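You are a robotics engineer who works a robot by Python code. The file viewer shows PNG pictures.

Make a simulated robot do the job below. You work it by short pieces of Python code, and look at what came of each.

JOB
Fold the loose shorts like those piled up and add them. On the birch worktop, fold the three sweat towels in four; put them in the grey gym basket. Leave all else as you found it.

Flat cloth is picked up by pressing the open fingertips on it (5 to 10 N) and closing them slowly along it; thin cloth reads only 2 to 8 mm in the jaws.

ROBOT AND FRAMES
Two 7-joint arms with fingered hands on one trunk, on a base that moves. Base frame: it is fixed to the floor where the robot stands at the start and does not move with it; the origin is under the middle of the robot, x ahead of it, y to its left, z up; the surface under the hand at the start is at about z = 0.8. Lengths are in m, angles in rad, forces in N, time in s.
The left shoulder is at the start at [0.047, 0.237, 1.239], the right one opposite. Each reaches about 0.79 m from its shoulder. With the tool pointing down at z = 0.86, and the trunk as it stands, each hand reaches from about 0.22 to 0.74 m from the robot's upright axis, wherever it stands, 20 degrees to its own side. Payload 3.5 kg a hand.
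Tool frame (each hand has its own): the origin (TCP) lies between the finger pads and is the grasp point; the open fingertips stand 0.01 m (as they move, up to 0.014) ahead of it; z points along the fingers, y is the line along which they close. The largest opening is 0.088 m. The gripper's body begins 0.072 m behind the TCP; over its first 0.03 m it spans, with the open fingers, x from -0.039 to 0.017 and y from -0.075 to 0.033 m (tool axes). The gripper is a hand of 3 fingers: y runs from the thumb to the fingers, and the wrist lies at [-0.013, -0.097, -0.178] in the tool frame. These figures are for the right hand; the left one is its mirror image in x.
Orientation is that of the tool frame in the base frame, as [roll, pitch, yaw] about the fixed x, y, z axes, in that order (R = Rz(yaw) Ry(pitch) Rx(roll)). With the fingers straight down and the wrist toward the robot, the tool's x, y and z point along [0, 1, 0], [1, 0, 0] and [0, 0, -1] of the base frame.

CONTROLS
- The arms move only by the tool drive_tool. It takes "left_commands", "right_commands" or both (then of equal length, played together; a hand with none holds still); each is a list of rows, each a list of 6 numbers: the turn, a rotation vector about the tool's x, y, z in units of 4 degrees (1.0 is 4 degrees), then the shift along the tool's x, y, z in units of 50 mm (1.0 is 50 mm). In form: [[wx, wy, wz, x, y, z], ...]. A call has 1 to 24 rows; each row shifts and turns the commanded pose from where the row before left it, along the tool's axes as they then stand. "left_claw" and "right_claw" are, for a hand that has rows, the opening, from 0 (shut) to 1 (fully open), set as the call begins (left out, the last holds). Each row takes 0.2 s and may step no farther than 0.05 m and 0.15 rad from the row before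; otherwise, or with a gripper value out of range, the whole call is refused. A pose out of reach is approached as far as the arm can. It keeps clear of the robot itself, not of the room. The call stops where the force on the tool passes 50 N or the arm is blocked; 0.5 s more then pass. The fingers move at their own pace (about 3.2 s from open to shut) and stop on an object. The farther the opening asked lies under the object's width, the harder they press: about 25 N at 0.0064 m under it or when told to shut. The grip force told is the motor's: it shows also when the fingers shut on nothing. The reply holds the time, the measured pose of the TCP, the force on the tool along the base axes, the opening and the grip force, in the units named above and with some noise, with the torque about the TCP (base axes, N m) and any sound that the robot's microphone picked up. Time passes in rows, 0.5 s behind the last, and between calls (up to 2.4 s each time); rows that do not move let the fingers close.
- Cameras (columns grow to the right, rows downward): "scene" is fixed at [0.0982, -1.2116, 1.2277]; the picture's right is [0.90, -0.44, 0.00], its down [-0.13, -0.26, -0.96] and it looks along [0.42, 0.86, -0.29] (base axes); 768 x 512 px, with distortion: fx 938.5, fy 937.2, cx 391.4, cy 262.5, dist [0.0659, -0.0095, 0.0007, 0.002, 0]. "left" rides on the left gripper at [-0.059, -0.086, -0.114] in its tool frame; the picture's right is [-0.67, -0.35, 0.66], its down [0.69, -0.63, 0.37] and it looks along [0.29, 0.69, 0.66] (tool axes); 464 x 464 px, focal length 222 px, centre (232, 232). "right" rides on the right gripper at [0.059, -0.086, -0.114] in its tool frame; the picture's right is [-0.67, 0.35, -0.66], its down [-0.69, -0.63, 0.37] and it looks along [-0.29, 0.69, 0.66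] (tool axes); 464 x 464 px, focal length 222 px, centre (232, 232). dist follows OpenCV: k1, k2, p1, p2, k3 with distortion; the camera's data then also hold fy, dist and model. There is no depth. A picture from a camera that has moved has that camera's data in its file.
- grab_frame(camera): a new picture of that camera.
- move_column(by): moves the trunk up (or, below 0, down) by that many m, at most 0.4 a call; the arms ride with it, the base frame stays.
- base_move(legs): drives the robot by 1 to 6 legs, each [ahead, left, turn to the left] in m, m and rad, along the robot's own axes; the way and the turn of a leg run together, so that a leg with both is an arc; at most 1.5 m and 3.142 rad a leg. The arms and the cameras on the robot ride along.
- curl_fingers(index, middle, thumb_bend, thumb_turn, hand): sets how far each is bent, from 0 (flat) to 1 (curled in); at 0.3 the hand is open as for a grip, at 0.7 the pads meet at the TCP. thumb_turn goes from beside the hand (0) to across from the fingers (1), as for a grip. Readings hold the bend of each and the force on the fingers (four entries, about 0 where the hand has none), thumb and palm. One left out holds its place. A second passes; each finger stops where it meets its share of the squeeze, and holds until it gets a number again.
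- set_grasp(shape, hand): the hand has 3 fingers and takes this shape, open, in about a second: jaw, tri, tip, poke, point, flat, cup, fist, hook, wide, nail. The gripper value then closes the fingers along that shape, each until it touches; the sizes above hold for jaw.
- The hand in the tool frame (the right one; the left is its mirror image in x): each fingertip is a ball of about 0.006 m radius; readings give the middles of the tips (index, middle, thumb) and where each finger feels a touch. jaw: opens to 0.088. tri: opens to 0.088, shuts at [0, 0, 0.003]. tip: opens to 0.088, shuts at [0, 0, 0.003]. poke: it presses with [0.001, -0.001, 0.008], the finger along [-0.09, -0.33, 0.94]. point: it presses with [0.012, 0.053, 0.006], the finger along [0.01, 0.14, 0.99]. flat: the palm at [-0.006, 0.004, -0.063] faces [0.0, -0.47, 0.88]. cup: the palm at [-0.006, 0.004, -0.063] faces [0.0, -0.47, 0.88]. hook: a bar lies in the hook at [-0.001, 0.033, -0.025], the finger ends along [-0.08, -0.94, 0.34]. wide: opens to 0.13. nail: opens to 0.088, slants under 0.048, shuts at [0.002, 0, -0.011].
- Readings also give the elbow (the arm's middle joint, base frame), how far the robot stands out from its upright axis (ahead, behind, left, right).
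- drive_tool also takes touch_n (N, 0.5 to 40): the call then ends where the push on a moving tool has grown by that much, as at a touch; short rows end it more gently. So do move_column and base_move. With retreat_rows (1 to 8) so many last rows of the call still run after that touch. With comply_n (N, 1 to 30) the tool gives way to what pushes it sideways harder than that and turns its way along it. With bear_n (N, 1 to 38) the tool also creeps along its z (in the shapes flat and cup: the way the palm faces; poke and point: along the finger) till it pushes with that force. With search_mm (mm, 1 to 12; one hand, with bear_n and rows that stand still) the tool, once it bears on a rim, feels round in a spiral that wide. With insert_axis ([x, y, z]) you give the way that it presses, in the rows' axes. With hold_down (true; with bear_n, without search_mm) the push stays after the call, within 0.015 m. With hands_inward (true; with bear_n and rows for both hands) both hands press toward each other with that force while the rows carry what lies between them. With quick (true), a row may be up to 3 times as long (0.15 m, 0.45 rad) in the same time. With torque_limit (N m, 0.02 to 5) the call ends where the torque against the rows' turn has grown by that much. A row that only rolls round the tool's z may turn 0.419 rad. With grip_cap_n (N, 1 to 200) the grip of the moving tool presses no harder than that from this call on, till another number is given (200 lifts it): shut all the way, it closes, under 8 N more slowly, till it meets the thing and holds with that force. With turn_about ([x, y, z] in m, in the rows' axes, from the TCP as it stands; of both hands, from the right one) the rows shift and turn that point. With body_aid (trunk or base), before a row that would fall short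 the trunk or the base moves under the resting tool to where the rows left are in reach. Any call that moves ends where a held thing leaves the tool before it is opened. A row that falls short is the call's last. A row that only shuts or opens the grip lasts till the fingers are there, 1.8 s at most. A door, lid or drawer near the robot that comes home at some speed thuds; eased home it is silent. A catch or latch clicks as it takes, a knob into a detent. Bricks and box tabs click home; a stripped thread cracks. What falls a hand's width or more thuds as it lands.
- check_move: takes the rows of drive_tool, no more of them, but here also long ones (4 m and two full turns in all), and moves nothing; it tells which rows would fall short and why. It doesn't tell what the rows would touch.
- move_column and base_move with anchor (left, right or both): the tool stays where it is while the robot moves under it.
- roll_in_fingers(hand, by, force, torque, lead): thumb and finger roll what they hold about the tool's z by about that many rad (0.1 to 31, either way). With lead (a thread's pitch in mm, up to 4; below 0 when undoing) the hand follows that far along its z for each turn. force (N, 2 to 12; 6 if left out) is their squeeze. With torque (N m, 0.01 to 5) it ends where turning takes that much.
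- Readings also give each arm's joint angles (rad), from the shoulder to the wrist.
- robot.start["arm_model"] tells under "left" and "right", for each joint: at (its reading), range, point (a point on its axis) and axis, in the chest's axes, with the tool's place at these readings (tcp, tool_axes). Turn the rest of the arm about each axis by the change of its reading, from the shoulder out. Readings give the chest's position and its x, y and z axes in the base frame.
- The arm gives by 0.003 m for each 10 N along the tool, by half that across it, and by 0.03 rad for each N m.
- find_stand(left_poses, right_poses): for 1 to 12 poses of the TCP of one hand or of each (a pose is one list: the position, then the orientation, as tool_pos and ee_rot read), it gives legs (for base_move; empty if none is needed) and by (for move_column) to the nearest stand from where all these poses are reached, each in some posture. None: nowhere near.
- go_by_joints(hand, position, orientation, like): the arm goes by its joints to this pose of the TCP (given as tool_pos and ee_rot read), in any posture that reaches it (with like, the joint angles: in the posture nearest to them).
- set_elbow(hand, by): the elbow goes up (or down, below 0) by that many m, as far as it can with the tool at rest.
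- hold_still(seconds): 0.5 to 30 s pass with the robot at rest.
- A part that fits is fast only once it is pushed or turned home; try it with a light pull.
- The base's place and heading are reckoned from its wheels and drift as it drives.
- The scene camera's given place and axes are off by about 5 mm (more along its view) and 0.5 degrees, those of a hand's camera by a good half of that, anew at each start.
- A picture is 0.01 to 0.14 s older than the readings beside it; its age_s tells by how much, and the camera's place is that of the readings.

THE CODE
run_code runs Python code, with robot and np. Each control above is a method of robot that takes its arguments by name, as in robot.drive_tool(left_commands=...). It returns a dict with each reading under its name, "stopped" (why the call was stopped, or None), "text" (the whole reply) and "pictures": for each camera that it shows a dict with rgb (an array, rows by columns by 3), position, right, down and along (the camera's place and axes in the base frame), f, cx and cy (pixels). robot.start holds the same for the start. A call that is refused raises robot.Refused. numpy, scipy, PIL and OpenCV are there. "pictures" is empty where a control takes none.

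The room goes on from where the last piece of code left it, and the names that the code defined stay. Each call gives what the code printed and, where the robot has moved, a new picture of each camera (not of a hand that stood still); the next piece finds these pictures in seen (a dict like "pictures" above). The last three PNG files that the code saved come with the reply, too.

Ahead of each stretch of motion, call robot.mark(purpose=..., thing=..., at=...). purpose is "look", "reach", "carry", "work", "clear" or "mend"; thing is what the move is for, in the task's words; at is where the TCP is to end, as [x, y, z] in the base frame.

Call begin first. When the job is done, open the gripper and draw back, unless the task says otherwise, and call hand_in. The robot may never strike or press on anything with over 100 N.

Request:
begin()

```text
The code runs in /workdir/runs/start0.
t: 0.0
left_tool_pos: [0.4277, -0.0564, 1.0248]
left_ee_rot: [-3.14, -0.002, 1.571]
left_contact_force: [0.0, 0.0, 0.0]
left_torque: [0.0, 0.0, 0.0]
left_opening: 0.0876
left_finger_force: 0.0
left_shape: jaw
left_bend: [0.3, 0.3, 0.3, 0.97]
left_finger forces: [0.1, 0.0, 0.0, 0.0, 0.1, 0.0]
left_fingertips: [[-0.0054, 0.0491, 0.0012], [0.009, 0.0497, 0.0028], [0.0003, -0.0496, 0.0007]]
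left_joint angles: [1.173, 0.255, -0.991, 1.859, 1.438, -2.443, 2.347]
left_elbow: [0.323, 0.231, 1.114]
right_tool_pos: [0.379, -0.4132, 0.9414]
right_ee_rot: [-3.14, 0.0, 1.573]
right_contact_force: [0.0, 0.0, 0.0]
right_torque: [0.0, 0.0, 0.0]
right_opening: 0.0876
right_finger_force: 0.0
right_shape: jaw
right_bend: [0.3, 0.3, 0.3, 0.97]
right_finger forces: [0.1, 0.1, 0.0, 0.0, 0.1, 0.0]
right_fingertips: [[0.0046, 0.0486, 0.0019], [-0.0086, 0.0498, 0.0031], [0.0001, -0.05, 0.0004]]
right_joint angles: [-0.082, 1.669, -0.312, 2.147, 1.028, -0.766, 1.148]
right_elbow: [0.049, -0.542, 1.2461]
trunk travel left (down, up): [-0.305, 0.149]
robot x, y, heading: [-0.0008, -0.0018, -0.003]
stands out: [0.49, 0.23, 0.31, 0.61]
chest position: [-0.0094, -0.0022, 1.23]
chest axes: [[0.998, 0.0001, -0.0625], [0.0, 1.0, 0.0018], [0.0625, -0.0018, 0.998]]
at 0 s; pictures: scene, right, left
```

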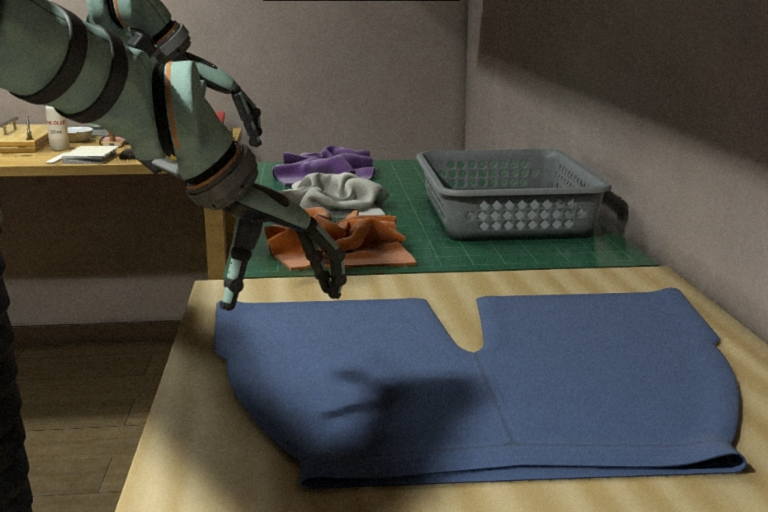

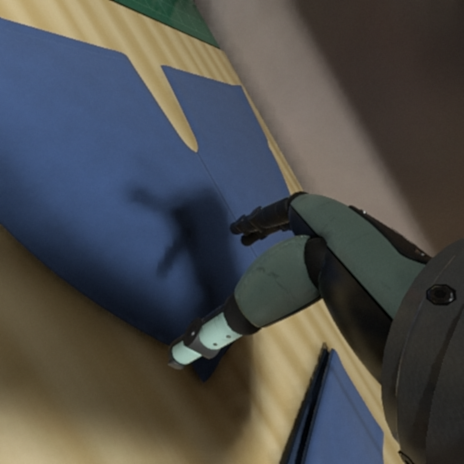

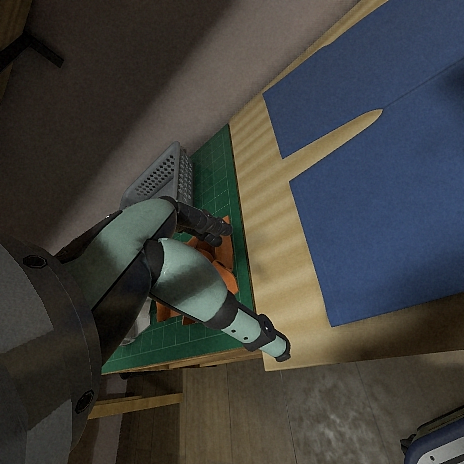

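```python
import numpy as np, cv2
from PIL import Image
s=robot.start
print(s.keys())
for k,v in s.items():
    if k not in('pictures','text'): print(k,v)
for c,p in s['pictures'].items():
    print(c,{k:(v if k!='rgb' else v.shape) for k,v in p.items()})
def save(p,name,sc=2,crop=None):
    im=Image.fromarray(p['rgb'] if isinstance(p,dict) else p)
    if crop: im=im.crop(crop)
    im=im.resize((int(im.width*sc),int(im.height*sc)),Image.LANCZOS); im.save(name)
save(s['pictures']['scene'],'scene.png',2)
save(s['pictures']['right'],'right.png',2)
save(s['pictures']['left'],'left.png',2)
import os;print(os.getcwd(),os.listdir('.'))
```

```text
dict_keys(['stopped', 'text', 't', 'left_tool_pos', 'left_ee_rot', 'left_contact_force', 'left_torque', 'left_opening', 'left_finger_force', 'left_shape', 'left_bend', 'left_finger forces', 'left_fingertips', 'left_joint angles', 'left_elbow', 'right_tool_pos', 'right_ee_rot', 'right_contact_force', 'right_torque', 'right_opening', 'right_finger_force', 'right_shape', 'right_bend', 'right_finger forces', 'right_fingertips', 'right_joint angles', 'right_elbow', 'trunk travel left (down, up)', 'robot x, y, heading', 'stands out', 'chest position', 'chest axes', 'pictures', 'arm_model'])
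stopped None
t 0.0
left_tool_pos [0.4277, -0.0564, 1.0248]
left_ee_rot [-3.14, -0.002, 1.571]
left_contact_force [0.0, 0.0, 0.0]
left_torque [0.0, 0.0, 0.0]
left_opening 0.0876
left_finger_force 0.0
left_shape jaw
left_bend [0.3, 0.3, 0.3, 0.97]
left_finger forces [0.1, 0.0, 0.0, 0.0, 0.1, 0.0]
left_fingertips [[-0.0054, 0.0491, 0.0012], [0.009, 0.0497, 0.0028], [0.0003, -0.0496, 0.0007]]
left_joint angles [1.173, 0.255, -0.991, 1.859, 1.438, -2.443, 2.347]
left_elbow [0.323, 0.231, 1.114]
right_tool_pos [0.379, -0.4132, 0.9414]
right_ee_rot [-3.14, 0.0, 1.573]
right_contact_force [0.0, 0.0, 0.0]
right_torque [0.0, 0.0, 0.0]
right_opening 0.0876
right_finger_force 0.0
right_shape jaw
right_bend [0.3, 0.3, 0.3, 0.97]
right_finger forces [0.1, 0.1, 0.0, 0.0, 0.1, 0.0]
right_fingertips [[0.0046, 0.0486, 0.0019], [-0.0086, 0.0498, 0.0031], [0.0001, -0.05, 0.0004]]
right_joint angles [-0.082, 1.669, -0.312, 2.147, 1.028, -0.766, 1.148]
right_elbow [0.049, -0.542, 1.2461]
trunk travel left (down, up) [-0.305, 0.149]
robot x, y, heading [-0.0008, -0.0018, -0.003]
stands out [0.49, 0.23, 0.31, 0.61]
chest position [-0.0094, -0.0022, 1.23]
chest axes [[0.998, 0.0001, -0.0625], [0.0, 1.0, 0.0018], [0.0625, -0.0018, 0.998]]
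arm_model {'left': {'at': [1.17234, 0.25429, -0.991, 1.85895, 1.43867, -2.44416, 2.34677], 'range': [[-1.15192, 2.96706], [-0.40143, 2.56563], [-2.56563, 2.56563], [0.03491, 2.51327], [-2.86234, 2.86234], [-2.86234, 2.86234], [-3.00197, 3.00197]], 'point': [[0.0376, 0.1752, 0.0008], [0.0559, 0.239, 0.0123], [0.1392, 0.2453, -0.0222], [0.3385, 0.2326, -0.0955], [0.357, 0.1415, -0.072], [0.3391, -0.0397, -0.004], [0.3748, -0.0398, -0.0458]], 'axis': [[0.0005, -0.9559, -0.2938], [0.3863, -0.2708, 0.8817], [-0.9214, -0.0701, 0.3822], [-0.3461, -0.2993, -0.8892], [0.0924, 0.9323, -0.3498], [-0.7947, 0.6065, -0.0232], [-0.6506, 0.0013, 0.7594]], 'slides': [False, False, False, False, False, False, False], 'tcp': [0.4469, -0.0527, -0.1754], 'tool_axes': [[0.0, 1.0, -0.0016], [0.998, 0.0, 0.0626], [0.0626, -0.0016, -0.998]]}, 'right': {'at': [-0.08151, 1.66784, -0.31329, 2.1471, 1.02782, -0.76568, 1.14895], 'range': [[-1.15192, 2.96706], [-0.40143, 2.56563], [-2.56563, 2.56563], [0.03491, 2.51327], [-2.86234, 2.86234], [-2.86234, 2.86234], [-3.00197, 3.00197]], 'point': [[0.0375, -0.1708, 0.0014], [0.0359, -0.2382, 0.0016], [0.0344, -0.3281, 0.0105], [0.0576, -0.5393, 0.0205], [0.1435, -0.5187, -0.0169], [0.2959, -0.422, -0.089], [0.3317, -0.4221, -0.1308]], 'axis': [[-0.0007, -0.9548, 0.2972], [-0.9968, 0.0243, 0.0758], [-0.0167, -0.9949, 0.0992], [0.3812, 0.0854, 0.9205], [0.7841, 0.4976, -0.3709], [0.9258, -0.3529, 0.1353], [0.6505, -0.002, -0.7595]], 'slides': [False, False, False, False, False, False, False], 'tcp': [0.4036, -0.4098, -0.2605], 'tool_axes': [[-0.0012, 1.0, -0.0037], [0.9981, 0.0015, 0.0624], [0.0624, -0.0037, -0.998]]}}
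scene {'position': array([ 0.0982, -1.2116,  1.2277]), 'right': array([ 0.8995, -0.4369,  0.    ]), 'down': array([-0.1257, -0.2587, -0.9577]), 'along': array([ 0.4184,  0.8615, -0.2876]), 'f': 938.5, 'cx': 391.4, 'cy': 262.5, 'fy': 937.2, 'dist': array([ 0.0659, -0.0095,  0.0007,  0.002 ,  0.    ]), 'model': 'radial', 'age_s': 0.042, 'rgb': (512, 768, 3)}
right {'position': array([ 0.2935, -0.3549,  1.055 ]), 'right': array([ 0.351 , -0.6697,  0.6544]), 'down': array([-0.6292, -0.6863, -0.3649]), 'along': array([ 0.6936, -0.2837, -0.6622]), 'f': 221.6, 'cx': 232.0, 'cy': 232.0, 'age_s': 0.023, 'rgb': (464, 464, 3)}
left {'position': array([ 0.3421, -0.1158,  1.1392]), 'right': array([-0.3496, -0.6683, -0.6566]), 'down': array([-0.6301,  0.6864, -0.3631]), 'along': array([ 0.6934,  0.2867, -0.6611]), 'f': 221.6, 'cx': 232.0, 'cy': 232.0, 'age_s': 0.031, 'rgb': (464, 464, 3)}
/workdir/runs/start0 ['now.json', '.link', '.new', '.mark', 'scene.png', '.shown', 'printed.txt', 'left.png', 'pics', 'right.png']
at 0 s; pictures: scene.png, right.png, left.png
```

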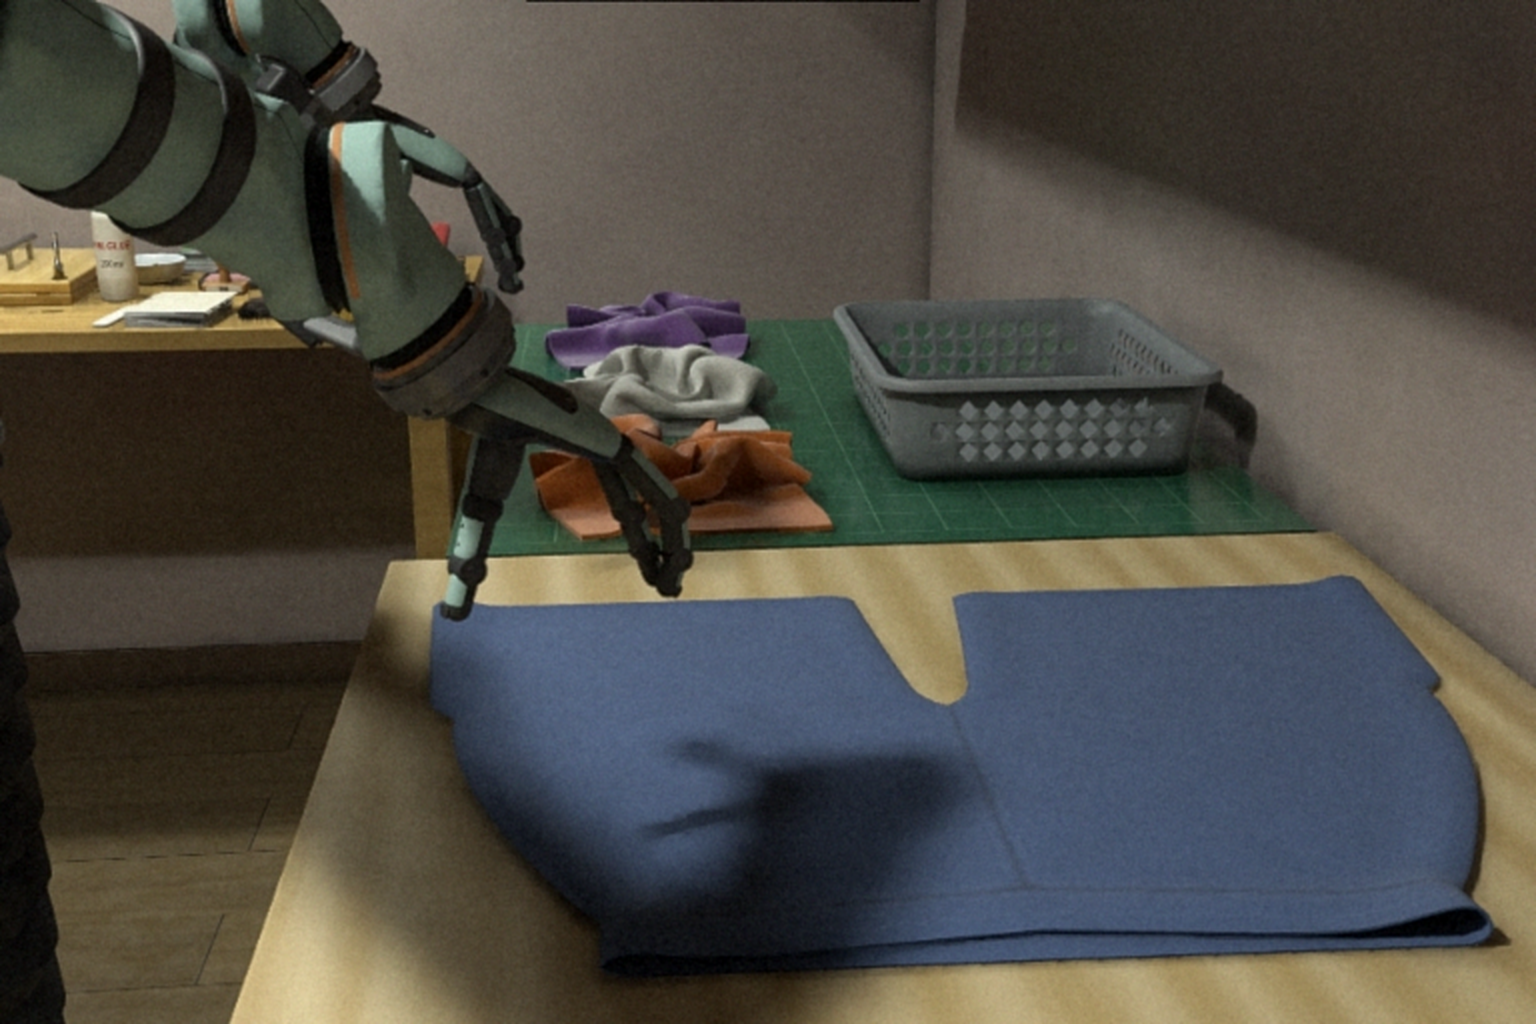

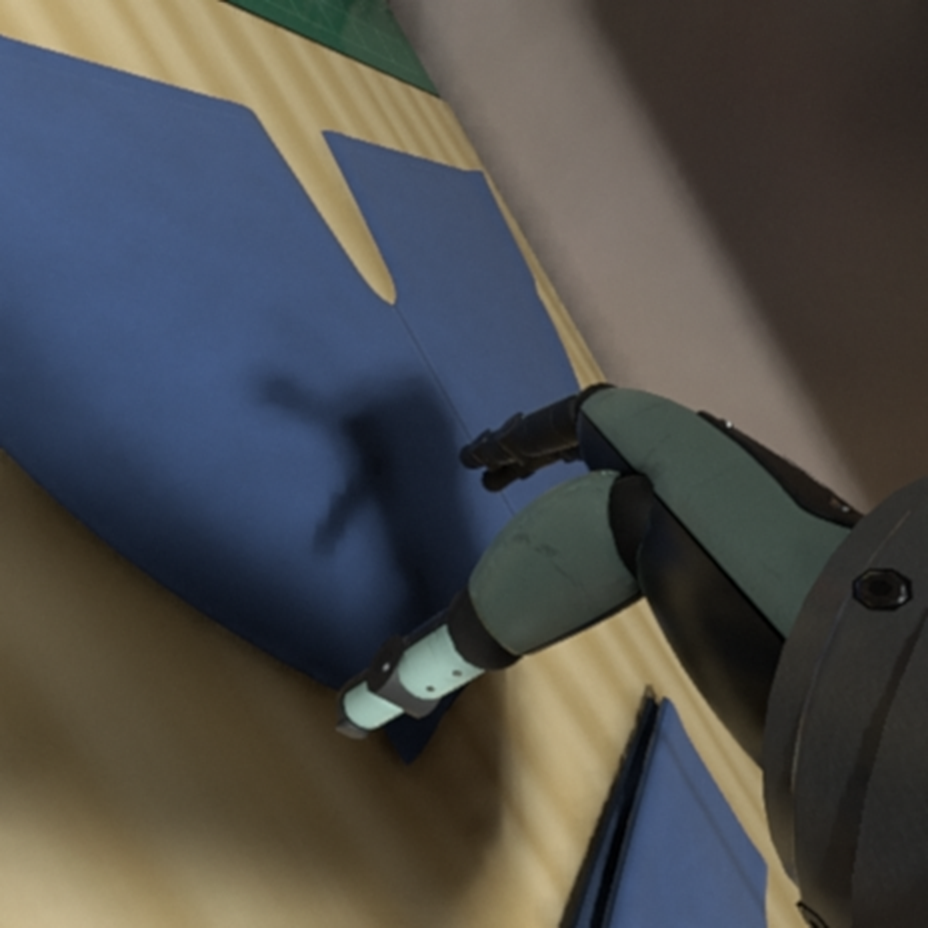

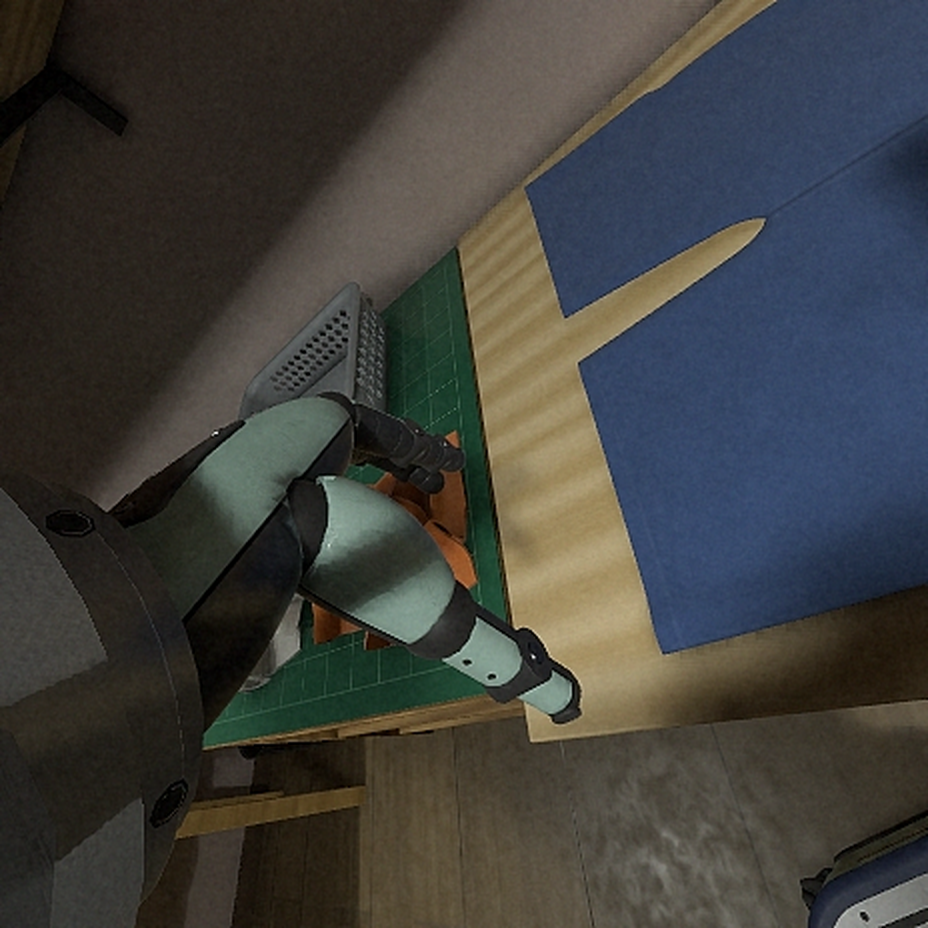

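```python
from scipy.spatial.transform import Rotation as Rot
def proj(p,P):
    P=np.asarray(P,float); d=P-np.asarray(p['position'])
    x=d@np.asarray(p['right']); y=d@np.asarray(p['down']); z=d@np.asarray(p['along'])
    zz=np.where(z>1e-3,z,np.nan)
    a=x/zz;b=y/zz
    if 'dist' in p and p['dist'] is not None:
        k1,k2,p1,p2,k3=p['dist']; r2=a*a+b*b
        rad=1+k1*r2+k2*r2*r2+k3*r2**3
        rad=np.where(r2<1.2,rad,np.nan)
        a,b=a*rad+2*p1*a*b+p2*(r2+2*a*a), b*rad+p1*(r2+2*b*b)+2*p2*a*b
    return np.stack([p['f']*a+p['cx'],p.get('fy',p['f'])*b+p['cy']],-1)
def ray(p,u,v):
    if 'dist' in p and p['dist'] is not None:
        K=np.array([[p['f'],0,p['cx']],[0,p.get('fy',p['f']),p['cy']],[0,0,1]])
        a,b=cv2.undistortPoints(np.array([[[u,v]]],float),K,np.asarray(p['dist'],float))[0,0]
    else: a=(u-p['cx'])/p['f'];b=(v-p['cy'])/p['f']
    d=a*np.asarray(p['right'])+b*np.asarray(p['down'])+np.asarray(p['along'])
    return np.asarray(p['position']),d/np.linalg.norm(d)
def hit(p,u,v,z=0.8):
    o,d=ray(p,u,v); return o+d*(z-o[2])/d[2]
def tri(*obs):
    A=np.zeros((3,3));b=np.zeros(3);rs=[]
    for p,u,v in obs:
        o,d=ray(p,u,v);M=np.eye(3)-np.outer(d,d);A+=M;b+=M@o;rs.append((o,M))
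    X=np.linalg.solve(A,b)
    return X,[round(float(np.linalg.norm(M@(X-o))),4) for o,M in rs]
def ortho(p,xr=(0.1,1.1),yr=(-1.1,0.7),z=0.8,res=0.0015,grid=0.1,gain=1.0):
    # picture: up = +x, left = +y
    xs=np.arange(xr[1],xr[0],-res);ys=np.arange(yr[1],yr[0],-res)
    X,Y=np.meshgrid(xs,ys,indexing='ij')
    uv=proj(p,np.stack([X,Y,np.full_like(X,z)],-1)); uv=np.nan_to_num(uv,nan=-10).astype(np.float32)
    im=cv2.remap(p['rgb'],uv[...,0],uv[...,1],cv2.INTER_CUBIC)
    if gain!=1: im=np.clip(255*(im/255.)**(1/gain),0,255).astype(np.uint8)
    im=np.ascontiguousarray(im)
    if grid:
        ov=im.copy()
        for x in np.arange(np.ceil(xr[0]/grid)*grid,xr[1],grid):
            r=int(round((xr[1]-x)/res));cv2.line(ov,(0,r),(im.shape[1],r),(255,255,255),1)
        for y in np.arange(np.ceil(yr[0]/grid)*grid,yr[1],grid):
            c=int(round((yr[1]-y)/res));cv2.line(ov,(c,0),(c,im.shape[0]),(255,255,255),1)
        im=cv2.addWeighted(im,0.75,ov,0.25,0)
        for x in np.arange(np.ceil(xr[0]/grid)*grid,xr[1],grid):
            r=int(round((xr[1]-x)/res));cv2.putText(im,'%.2f'%x,(2,r-2),0,0.4,(255,255,0),1)
        for y in np.arange(np.ceil(yr[0]/grid)*grid,yr[1],grid):
            c=int(round((yr[1]-y)/res));cv2.putText(im,'%.2f'%y,(c+2,12),0,0.4,(255,255,0),1)
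    return im
P0=s['pictures']
for c in P0: Image.fromarray(ortho(P0[c],xr=(0.1,1.3),yr=(-1.2,0.9),gain=1.3)).save('o_%s.png'%c)
S,R_,L_=P0['scene'],P0['right'],P0['left']
print('crotch',tri((S,473.5,352),(R_,196,151.5),(L_,382.5,110)))
print('hem in far',tri((S,477,298),(R_,161,65.5),(L_,283,159)))
print('hem in near',tri((S,425,298.5),(R_,126,53),(L_,290,181)))
print('hem out near',tri((S,217,302),(L_,332,327)))
print('hem out far',tri((S,675,288),(R_,242,85.5),(L_,263,94)))
print('table corner near',tri((S,195,281),(L_,265.5,371)))
print('table corner far',tri((S,665,266),(L_,228,124)))
```

```text
crotch (array([ 0.63976015, -0.32126837,  0.80251354]), [0.0026, 0.0043, 0.003])
hem in far (array([ 0.73842092, -0.16307414,  0.80557744]), [0.0037, 0.0044, 0.0024])
hem in near (array([ 0.67129856, -0.13730464,  0.8086214 ]), [0.0021, 0.0028, 0.0012])
hem out near (array([ 0.41465696, -0.03335283,  0.81365113]), [0.0051, 0.0051])
hem out far (array([ 0.99353649, -0.2649149 ,  0.81256313]), [0.005, 0.0032, 0.0045])
table corner near (array([0.4183966 , 0.09252694, 0.80636754]), [0.0063, 0.0063])
table corner far (array([ 1.08349475, -0.14224222,  0.79818513]), [0.0061, 0.0061])
at 0 s; pictures: o_scene.png, o_right.png, o_left.png
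```

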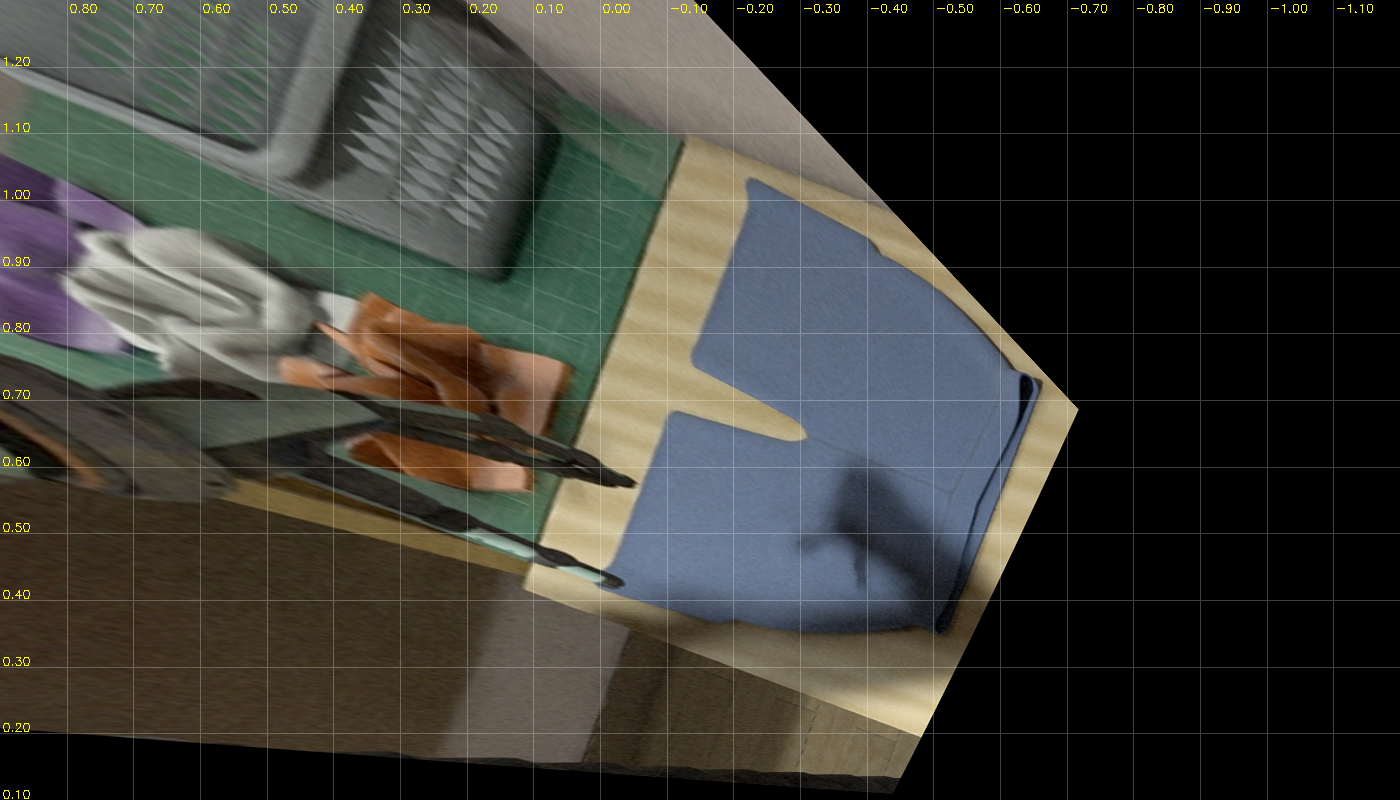

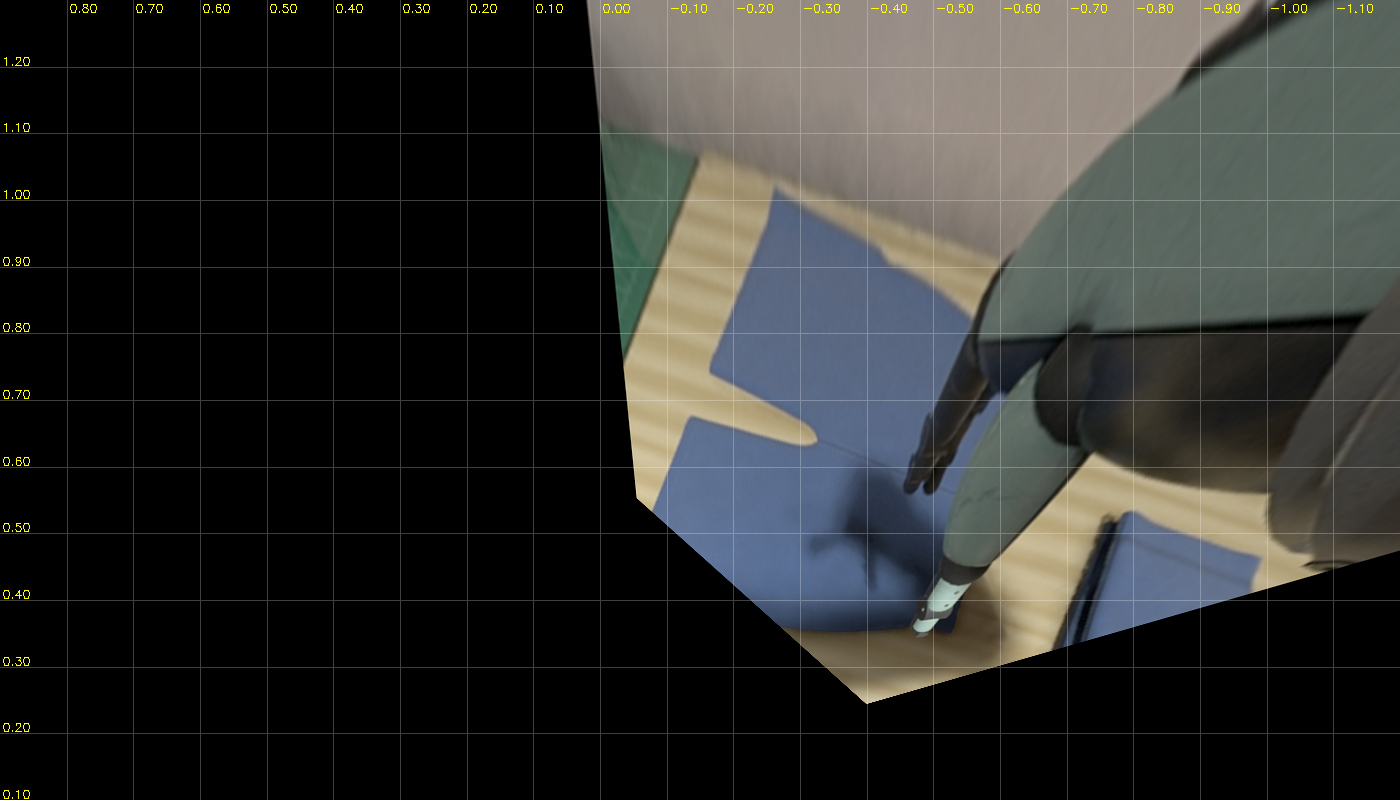

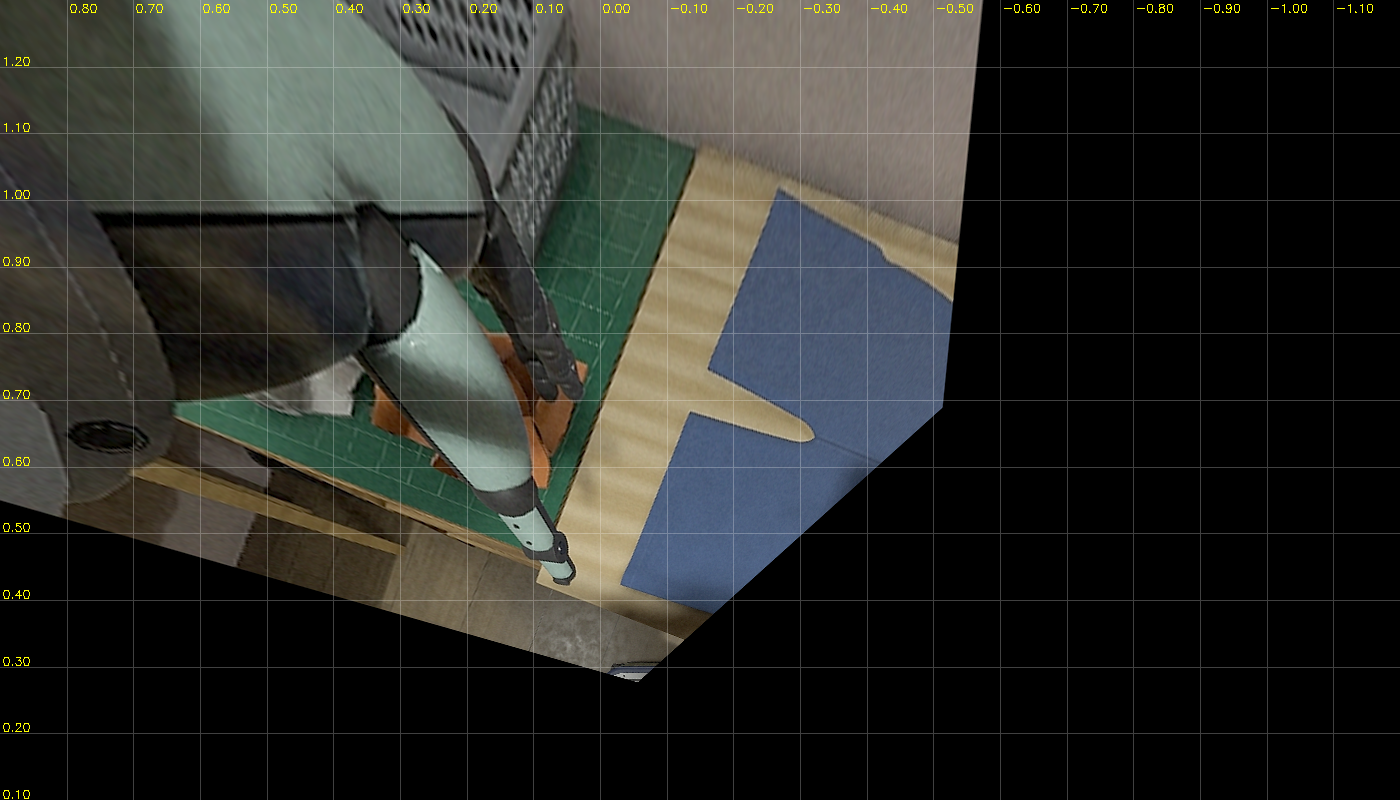

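```python
TH=np.radians(-20.0)
def T2B(u,v,z=0.8):
    c,s_=np.cos(TH),np.sin(TH); return np.array([c*u-s_*v,s_*u+c*v,z])
def B2T(P):
    c,s_=np.cos(TH),np.sin(TH); return np.array([c*P[0]+s_*P[1],-s_*P[0]+c*P[1],P[2]])
def ht(p,u,v,z=0.8): return np.round(B2T(hit(p,u,v,z)),3)
R0=np.array([[0,1,0],[1,0,0],[0,0,-1.]])
def ori(yaw=0,pitch=0,roll=0):
    # table frame; yaw: direction thumb->fingers (deg, left +); pitch: fingers lean outwards along that direction; roll about that direction
    return (Rot.from_euler('z',TH+np.radians(yaw))*Rot.from_euler('y',-np.radians(pitch))*Rot.from_euler('x',np.radians(roll))).as_matrix()@R0
def rpy(R): return Rot.from_matrix(R).as_euler('xyz')
def pose6(u,v,z,R): return [float(a) for a in list(T2B(u,v,z))+list(rpy(R))]
for nm,p,uv in [('tbl near corner',L_,(265.5,371)),('tbl near edge',L_,(463,349)),('tbl far corner',L_,(228,124)),('S near corner',S,(195,281)),('S near edge',S,(115,511)),('S far',S,(665,266)),('S far edge',S,(767,339)),
  ('waist near',S,(302,487)),('waist far',S,(745,470)),('waist mid',S,(514,443)),('crotch',S,(473.5,352)),('hem near',L_,(332,327)),('hem far',L_,(263,94)),('hem in far',L_,(283,159)),('hem in near',L_,(290,181)),('R waist near',R_,(205,381))]:
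    print(nm,ht(p,*uv))
for z in (0.1,0.2,0.3,0.4): print('base',z,hit(L_,402,440,z),hit(L_,463,407,z))
for U in (0.8,0.9,1.0):
  for pit in (0,30):
    r=robot.find_stand(left_poses=[pose6(U,0.08,0.81,ori(0,pit))],right_poses=[pose6(U-0.1,-0.33,0.81,ori(0,pit))])
    print(U,pit,r if r is None else r.get('text',r))
```

```text
tbl near corner [0.368 0.236 0.8  ]
tbl near edge [ 0.364 -0.002  0.8  ]
tbl far corner [1.049 0.231 0.8  ]
S near corner [0.353 0.247 0.8  ]
S near edge [ 0.348 -0.385  0.8  ]
S far [1.074 0.249 0.8  ]
S far edge [ 1.08  -0.063  0.8  ]
waist near [ 0.504 -0.364  0.8  ]
waist far [ 0.904 -0.371  0.8  ]
waist mid [ 0.708 -0.302  0.8  ]
crotch [ 0.713 -0.071  0.8  ]
hem near [0.408 0.116 0.8  ]
hem far [1.04  0.095 0.8  ]
hem in far [0.754 0.103 0.8  ]
hem in near [0.686 0.104 0.8  ]
R waist near [ 0.511 -0.374  0.8  ]
base 0.1 [0.22736989 0.17290815 0.1       ] [ 0.23474401 -0.03169273  0.1       ]
base 0.2 [0.23841012 0.14512638 0.2       ] [ 0.24507465 -0.0397862   0.2       ]
base 0.3 [0.24945036 0.11734461 0.3       ] [ 0.25540528 -0.04787966  0.3       ]
base 0.4 [0.26049059 0.08956284 0.4       ] [ 0.26573592 -0.05597312  0.4       ]
0.8 0 legs: [[0.225, -0.075, 0.0]]
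by: -0.2
0.8 30 legs: [[0.075, -0.075, 0.0]]
by: -0.3
0.9 0 legs: [[0.225, -0.15, 0.0], [0.0, 0.0, -0.262]]
by: -0.2
0.9 30 legs: [[0.225, -0.15, 0.0]]
by: -0.2
1.0 0 legs: [[0.225, -0.15, 0.0], [0.0, 0.0, -0.524]]
by: -0.2
1.0 30 legs: [[0.225, -0.075, 0.0], [0.0, 0.0, -0.524]]
by: -0.2
at 0 s; pictures: scene
```

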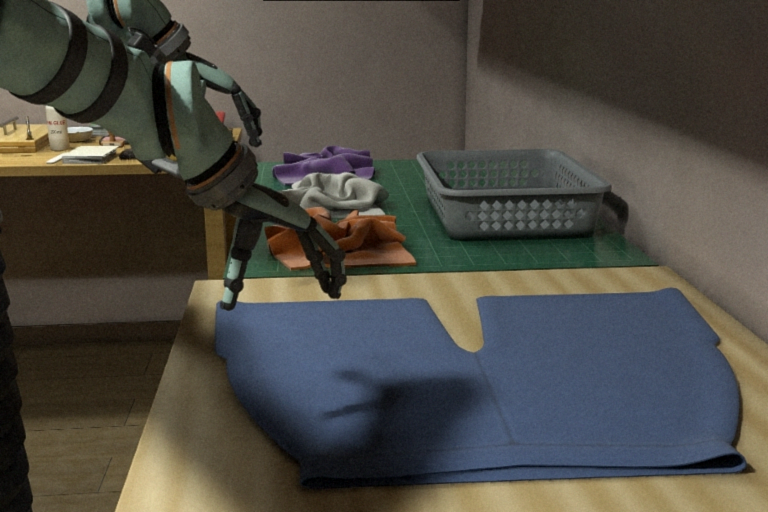

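```python
ST=dict(s)
def cur(h):
    return np.array(ST[h+'_tool_pos']),Rot.from_euler('xyz',ST[h+'_ee_rot']).as_matrix()
def row(p0,Ra,p1,Rb):
    w=Rot.from_matrix(Ra.T@Rb).as_rotvec(); d=Ra.T@(np.asarray(p1)-p0)
    return [float(a) for a in list(np.degrees(w)/4)+list(d/0.05)]
for v in (250,330,420,500):
    # trunk front silhouette
    rowpx=S['rgb'][v].astype(int).sum(1); 
    print(v,rowpx[:40:2])
for u,v in [(1,200),(5,290),(17,350),(24,420),(32,500)]:
    o,d=ray(S,u,v); t=-(o[:2]@d[:2])/(d[:2]@d[:2]); X=o+t*d; print((u,v),X.round(3),np.hypot(*X[:2]).round(3))
p0,Ra=cur('left')
for pit in (0,20,40):
  for x in (0.7,0.75,0.8,0.85,0.9):
    Rb=ori(20,pit)
    r=robot.check_move(left_commands=[row(p0,Ra,[x,0.2,0.81],Rb)])
    print(pit,x,r['text'].replace('\n',' | '))
```

```text
250 [ 78 110 105  97  92 100  95  87 106 116  99 100 109  99 112 102  98  90
 108 103]
330 [34 36 44 46 43 51 49 74 68 88 82 72 65 79 84 83 76 93 87 84]
420 [ 20  27  27  31  40  25  29  40  17  36  34 111 172 167 168 161 164 164
 170 180]
500 [ 31  45  36  40  29  33  22  38  30  22  41  39  39  38  40  40 104 243
 235 246]
(1, 200) [ 0.162 -0.009  0.973] 0.162
(5, 290) [ 0.154 -0.007  0.86 ] 0.154
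(17, 350) [ 0.159 -0.008  0.78 ] 0.159
(24, 420) [ 0.157 -0.008  0.683] 0.158
(32, 500) [ 0.156 -0.007  0.568] 0.156
0 0.7 left hand would fall short: row 1 (row 1: the arm is stretched; short by 0.025 m and 0.0 rad; the last pose is in reach with the trunk moved by -0.1 m; with body_aid the robot looks for a place from which the rows are in reach) | left fingertips at the last pose, as now bent (base frame): [[0.748, 0.196, 0.81], [0.749, 0.21, 0.809], [0.649, 0.201, 0.81]]
0 0.75 left hand would fall short: row 1 (row 1: the arm is stretched; short by 0.083 m and 0.0 rad; the last pose is in reach with the trunk moved by -0.2 m; with body_aid the robot looks for a place from which the rows are in reach) | left fingertips at the last pose, as now bent (base frame): [[0.798, 0.196, 0.81], [0.799, 0.21, 0.809], [0.699, 0.201, 0.811]]
0 0.8 left hand would fall short: row 1 (row 1: the arm is stretched; short by 0.14 m and 0.0 rad; the last pose is in reach with the trunk moved by -0.25 m; with body_aid the robot looks for a place from which the rows are in reach) | left fingertips at the last pose, as now bent (base frame): [[0.848, 0.196, 0.81], [0.849, 0.21, 0.809], [0.749, 0.201, 0.811]]
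0 0.85 left hand would fall short: row 1 (row 1: the arm is stretched; short by 0.194 m and 0.0 rad; the last pose is in reach with the trunk moved by -0.3 m; with body_aid the robot looks for a place from which the rows are in reach) | left fingertips at the last pose, as now bent (base frame): [[0.898, 0.196, 0.81], [0.899, 0.21, 0.809], [0.799, 0.201, 0.811]]
0 0.9 left hand would fall short: row 1 (row 1: the arm is stretched; short by 0.247 m and 0.0 rad; no clear posture reaches the last pose from here; it does with the base 0.1 m ahead and 0.0 to the left and the trunk moved by -0.3; with body_aid the robot looks for a place from which the rows are in reach) | left fingertips at the last pose, as now bent (base frame): [[0.948, 0.196, 0.81], [0.949, 0.21, 0.809], [0.849, 0.201, 0.811]]
20 0.7 every row is in reach | left fingertips at the last pose, as now bent (base frame): [[0.746, 0.196, 0.826], [0.747, 0.21, 0.826], [0.652, 0.201, 0.793]]
20 0.75 left hand would fall short: row 1 (row 1: the arm is stretched; short by 0.044 m and 0.035 rad; the last pose is in reach with the trunk moved by -0.15 m; with body_aid the robot looks for a place from which the rows are in reach) | left fingertips at the last pose, as now bent (base frame): [[0.796, 0.196, 0.827], [0.797, 0.21, 0.826], [0.702, 0.201, 0.794]]
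20 0.8 left hand would fall short: row 1 (row 1: the arm is stretched; short by 0.101 m and 0.07 rad; the last pose is in reach with the trunk moved by -0.2 m; with body_aid the robot looks for a place from which the rows are in reach) | left fingertips at the last pose, as now bent (base frame): [[0.846, 0.196, 0.827], [0.847, 0.21, 0.826], [0.752, 0.201, 0.794]]
20 0.85 left hand would fall short: row 1 (row 1: the arm is stretched; short by 0.158 m and 0.087 rad; the last pose is in reach with the trunk moved by -0.25 m; with body_aid the robot looks for a place from which the rows are in reach) | left fingertips at the last pose, as now bent (base frame): [[0.896, 0.196, 0.827], [0.897, 0.21, 0.826], [0.802, 0.201, 0.794]]
20 0.9 left hand would fall short: row 1 (row 1: the arm is stretched; short by 0.213 m and 0.14 rad; the last pose is in reach with the trunk moved by -0.25 m; with body_aid the robot looks for a place from which the rows are in reach) | left fingertips at the last pose, as now bent (base frame): [[0.946, 0.196, 0.827], [0.947, 0.21, 0.826], [0.852, 0.201, 0.794]]
40 0.7 every row is in reach | left fingertips at the last pose, as now bent (base frame): [[0.738, 0.196, 0.842], [0.739, 0.21, 0.841], [0.661, 0.201, 0.779]]
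40 0.75 left hand would fall short: row 1 (row 1: the arm is stretched; short by 0.039 m and 0.052 rad; the last pose is in reach with the trunk moved by -0.1 m; with body_aid the robot looks for a place from which the rows are in reach) | left fingertips at the last pose, as now bent (base frame): [[0.788, 0.196, 0.842], [0.789, 0.21, 0.841], [0.711, 0.201, 0.779]]
40 0.8 left hand would fall short: row 1 (row 1: the arm is stretched; short by 0.089 m and 0.122 rad; the last pose is in reach with the trunk moved by -0.15 m; with body_aid the robot looks for a place from which the rows are in reach) | left fingertips at the last pose, as now bent (base frame): [[0.838, 0.196, 0.842], [0.839, 0.21, 0.842], [0.761, 0.201, 0.779]]
40 0.85 left hand would fall short: row 1 (row 1: the arm is stretched; short by 0.141 m and 0.175 rad; the last pose is in reach with the trunk moved by -0.25 m; with body_aid the robot looks for a place from which the rows are in reach) | left fingertips at the last pose, as now bent (base frame): [[0.888, 0.196, 0.842], [0.889, 0.21, 0.842], [0.811, 0.201, 0.779]]
40 0.9 left hand would fall short: row 1 (row 1: the arm is stretched; short by 0.193 m and 0.227 rad; the last pose is in reach with the trunk moved by -0.3 m; with body_aid the robot looks for a place from which the rows are in reach) | left fingertips at the last pose, as now bent (base frame): [[0.938, 0.196, 0.842], [0.939, 0.21, 0.842], [0.861, 0.201, 0.779]]
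at 0 s; pictures: scene
```

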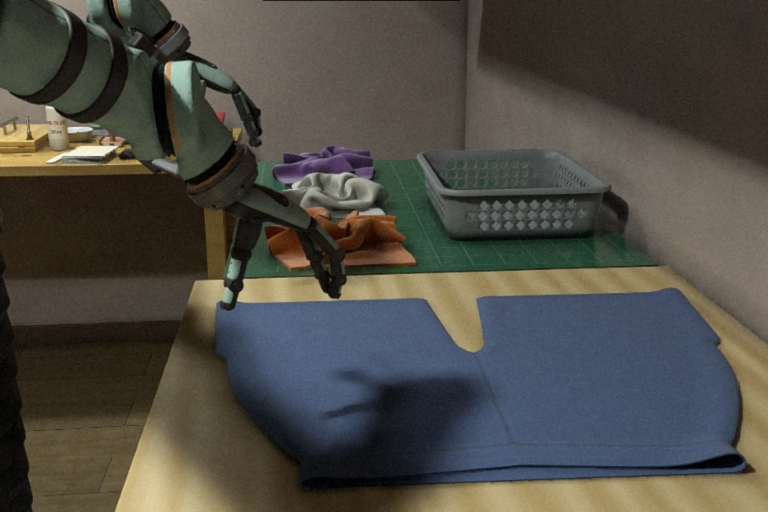

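```python
def gam(a,g=1.6): return np.clip(255*(a/255.)**(1/g),0,255).astype(np.uint8)
def avg(cam,n=6):
    ps=[robot.grab_frame(camera=cam) for i in range(n)]
    ps=[q['pictures'][cam] if 'pictures' in q else q for q in ps]
    p=dict(ps[-1]); p['rgb']=np.mean([q['rgb'] for q in ps],0).round().astype(np.uint8); return p
Ra_=avg('right'); Sa=avg('scene')
save(gam(Ra_['rgb'],1.8),'a.png',7,(260,330,400,464))
save(gam(Sa['rgb'],1.3),'b.png',6,(240,130,440,290))
```

```text
at 0 s; pictures: a.png, b.png
```

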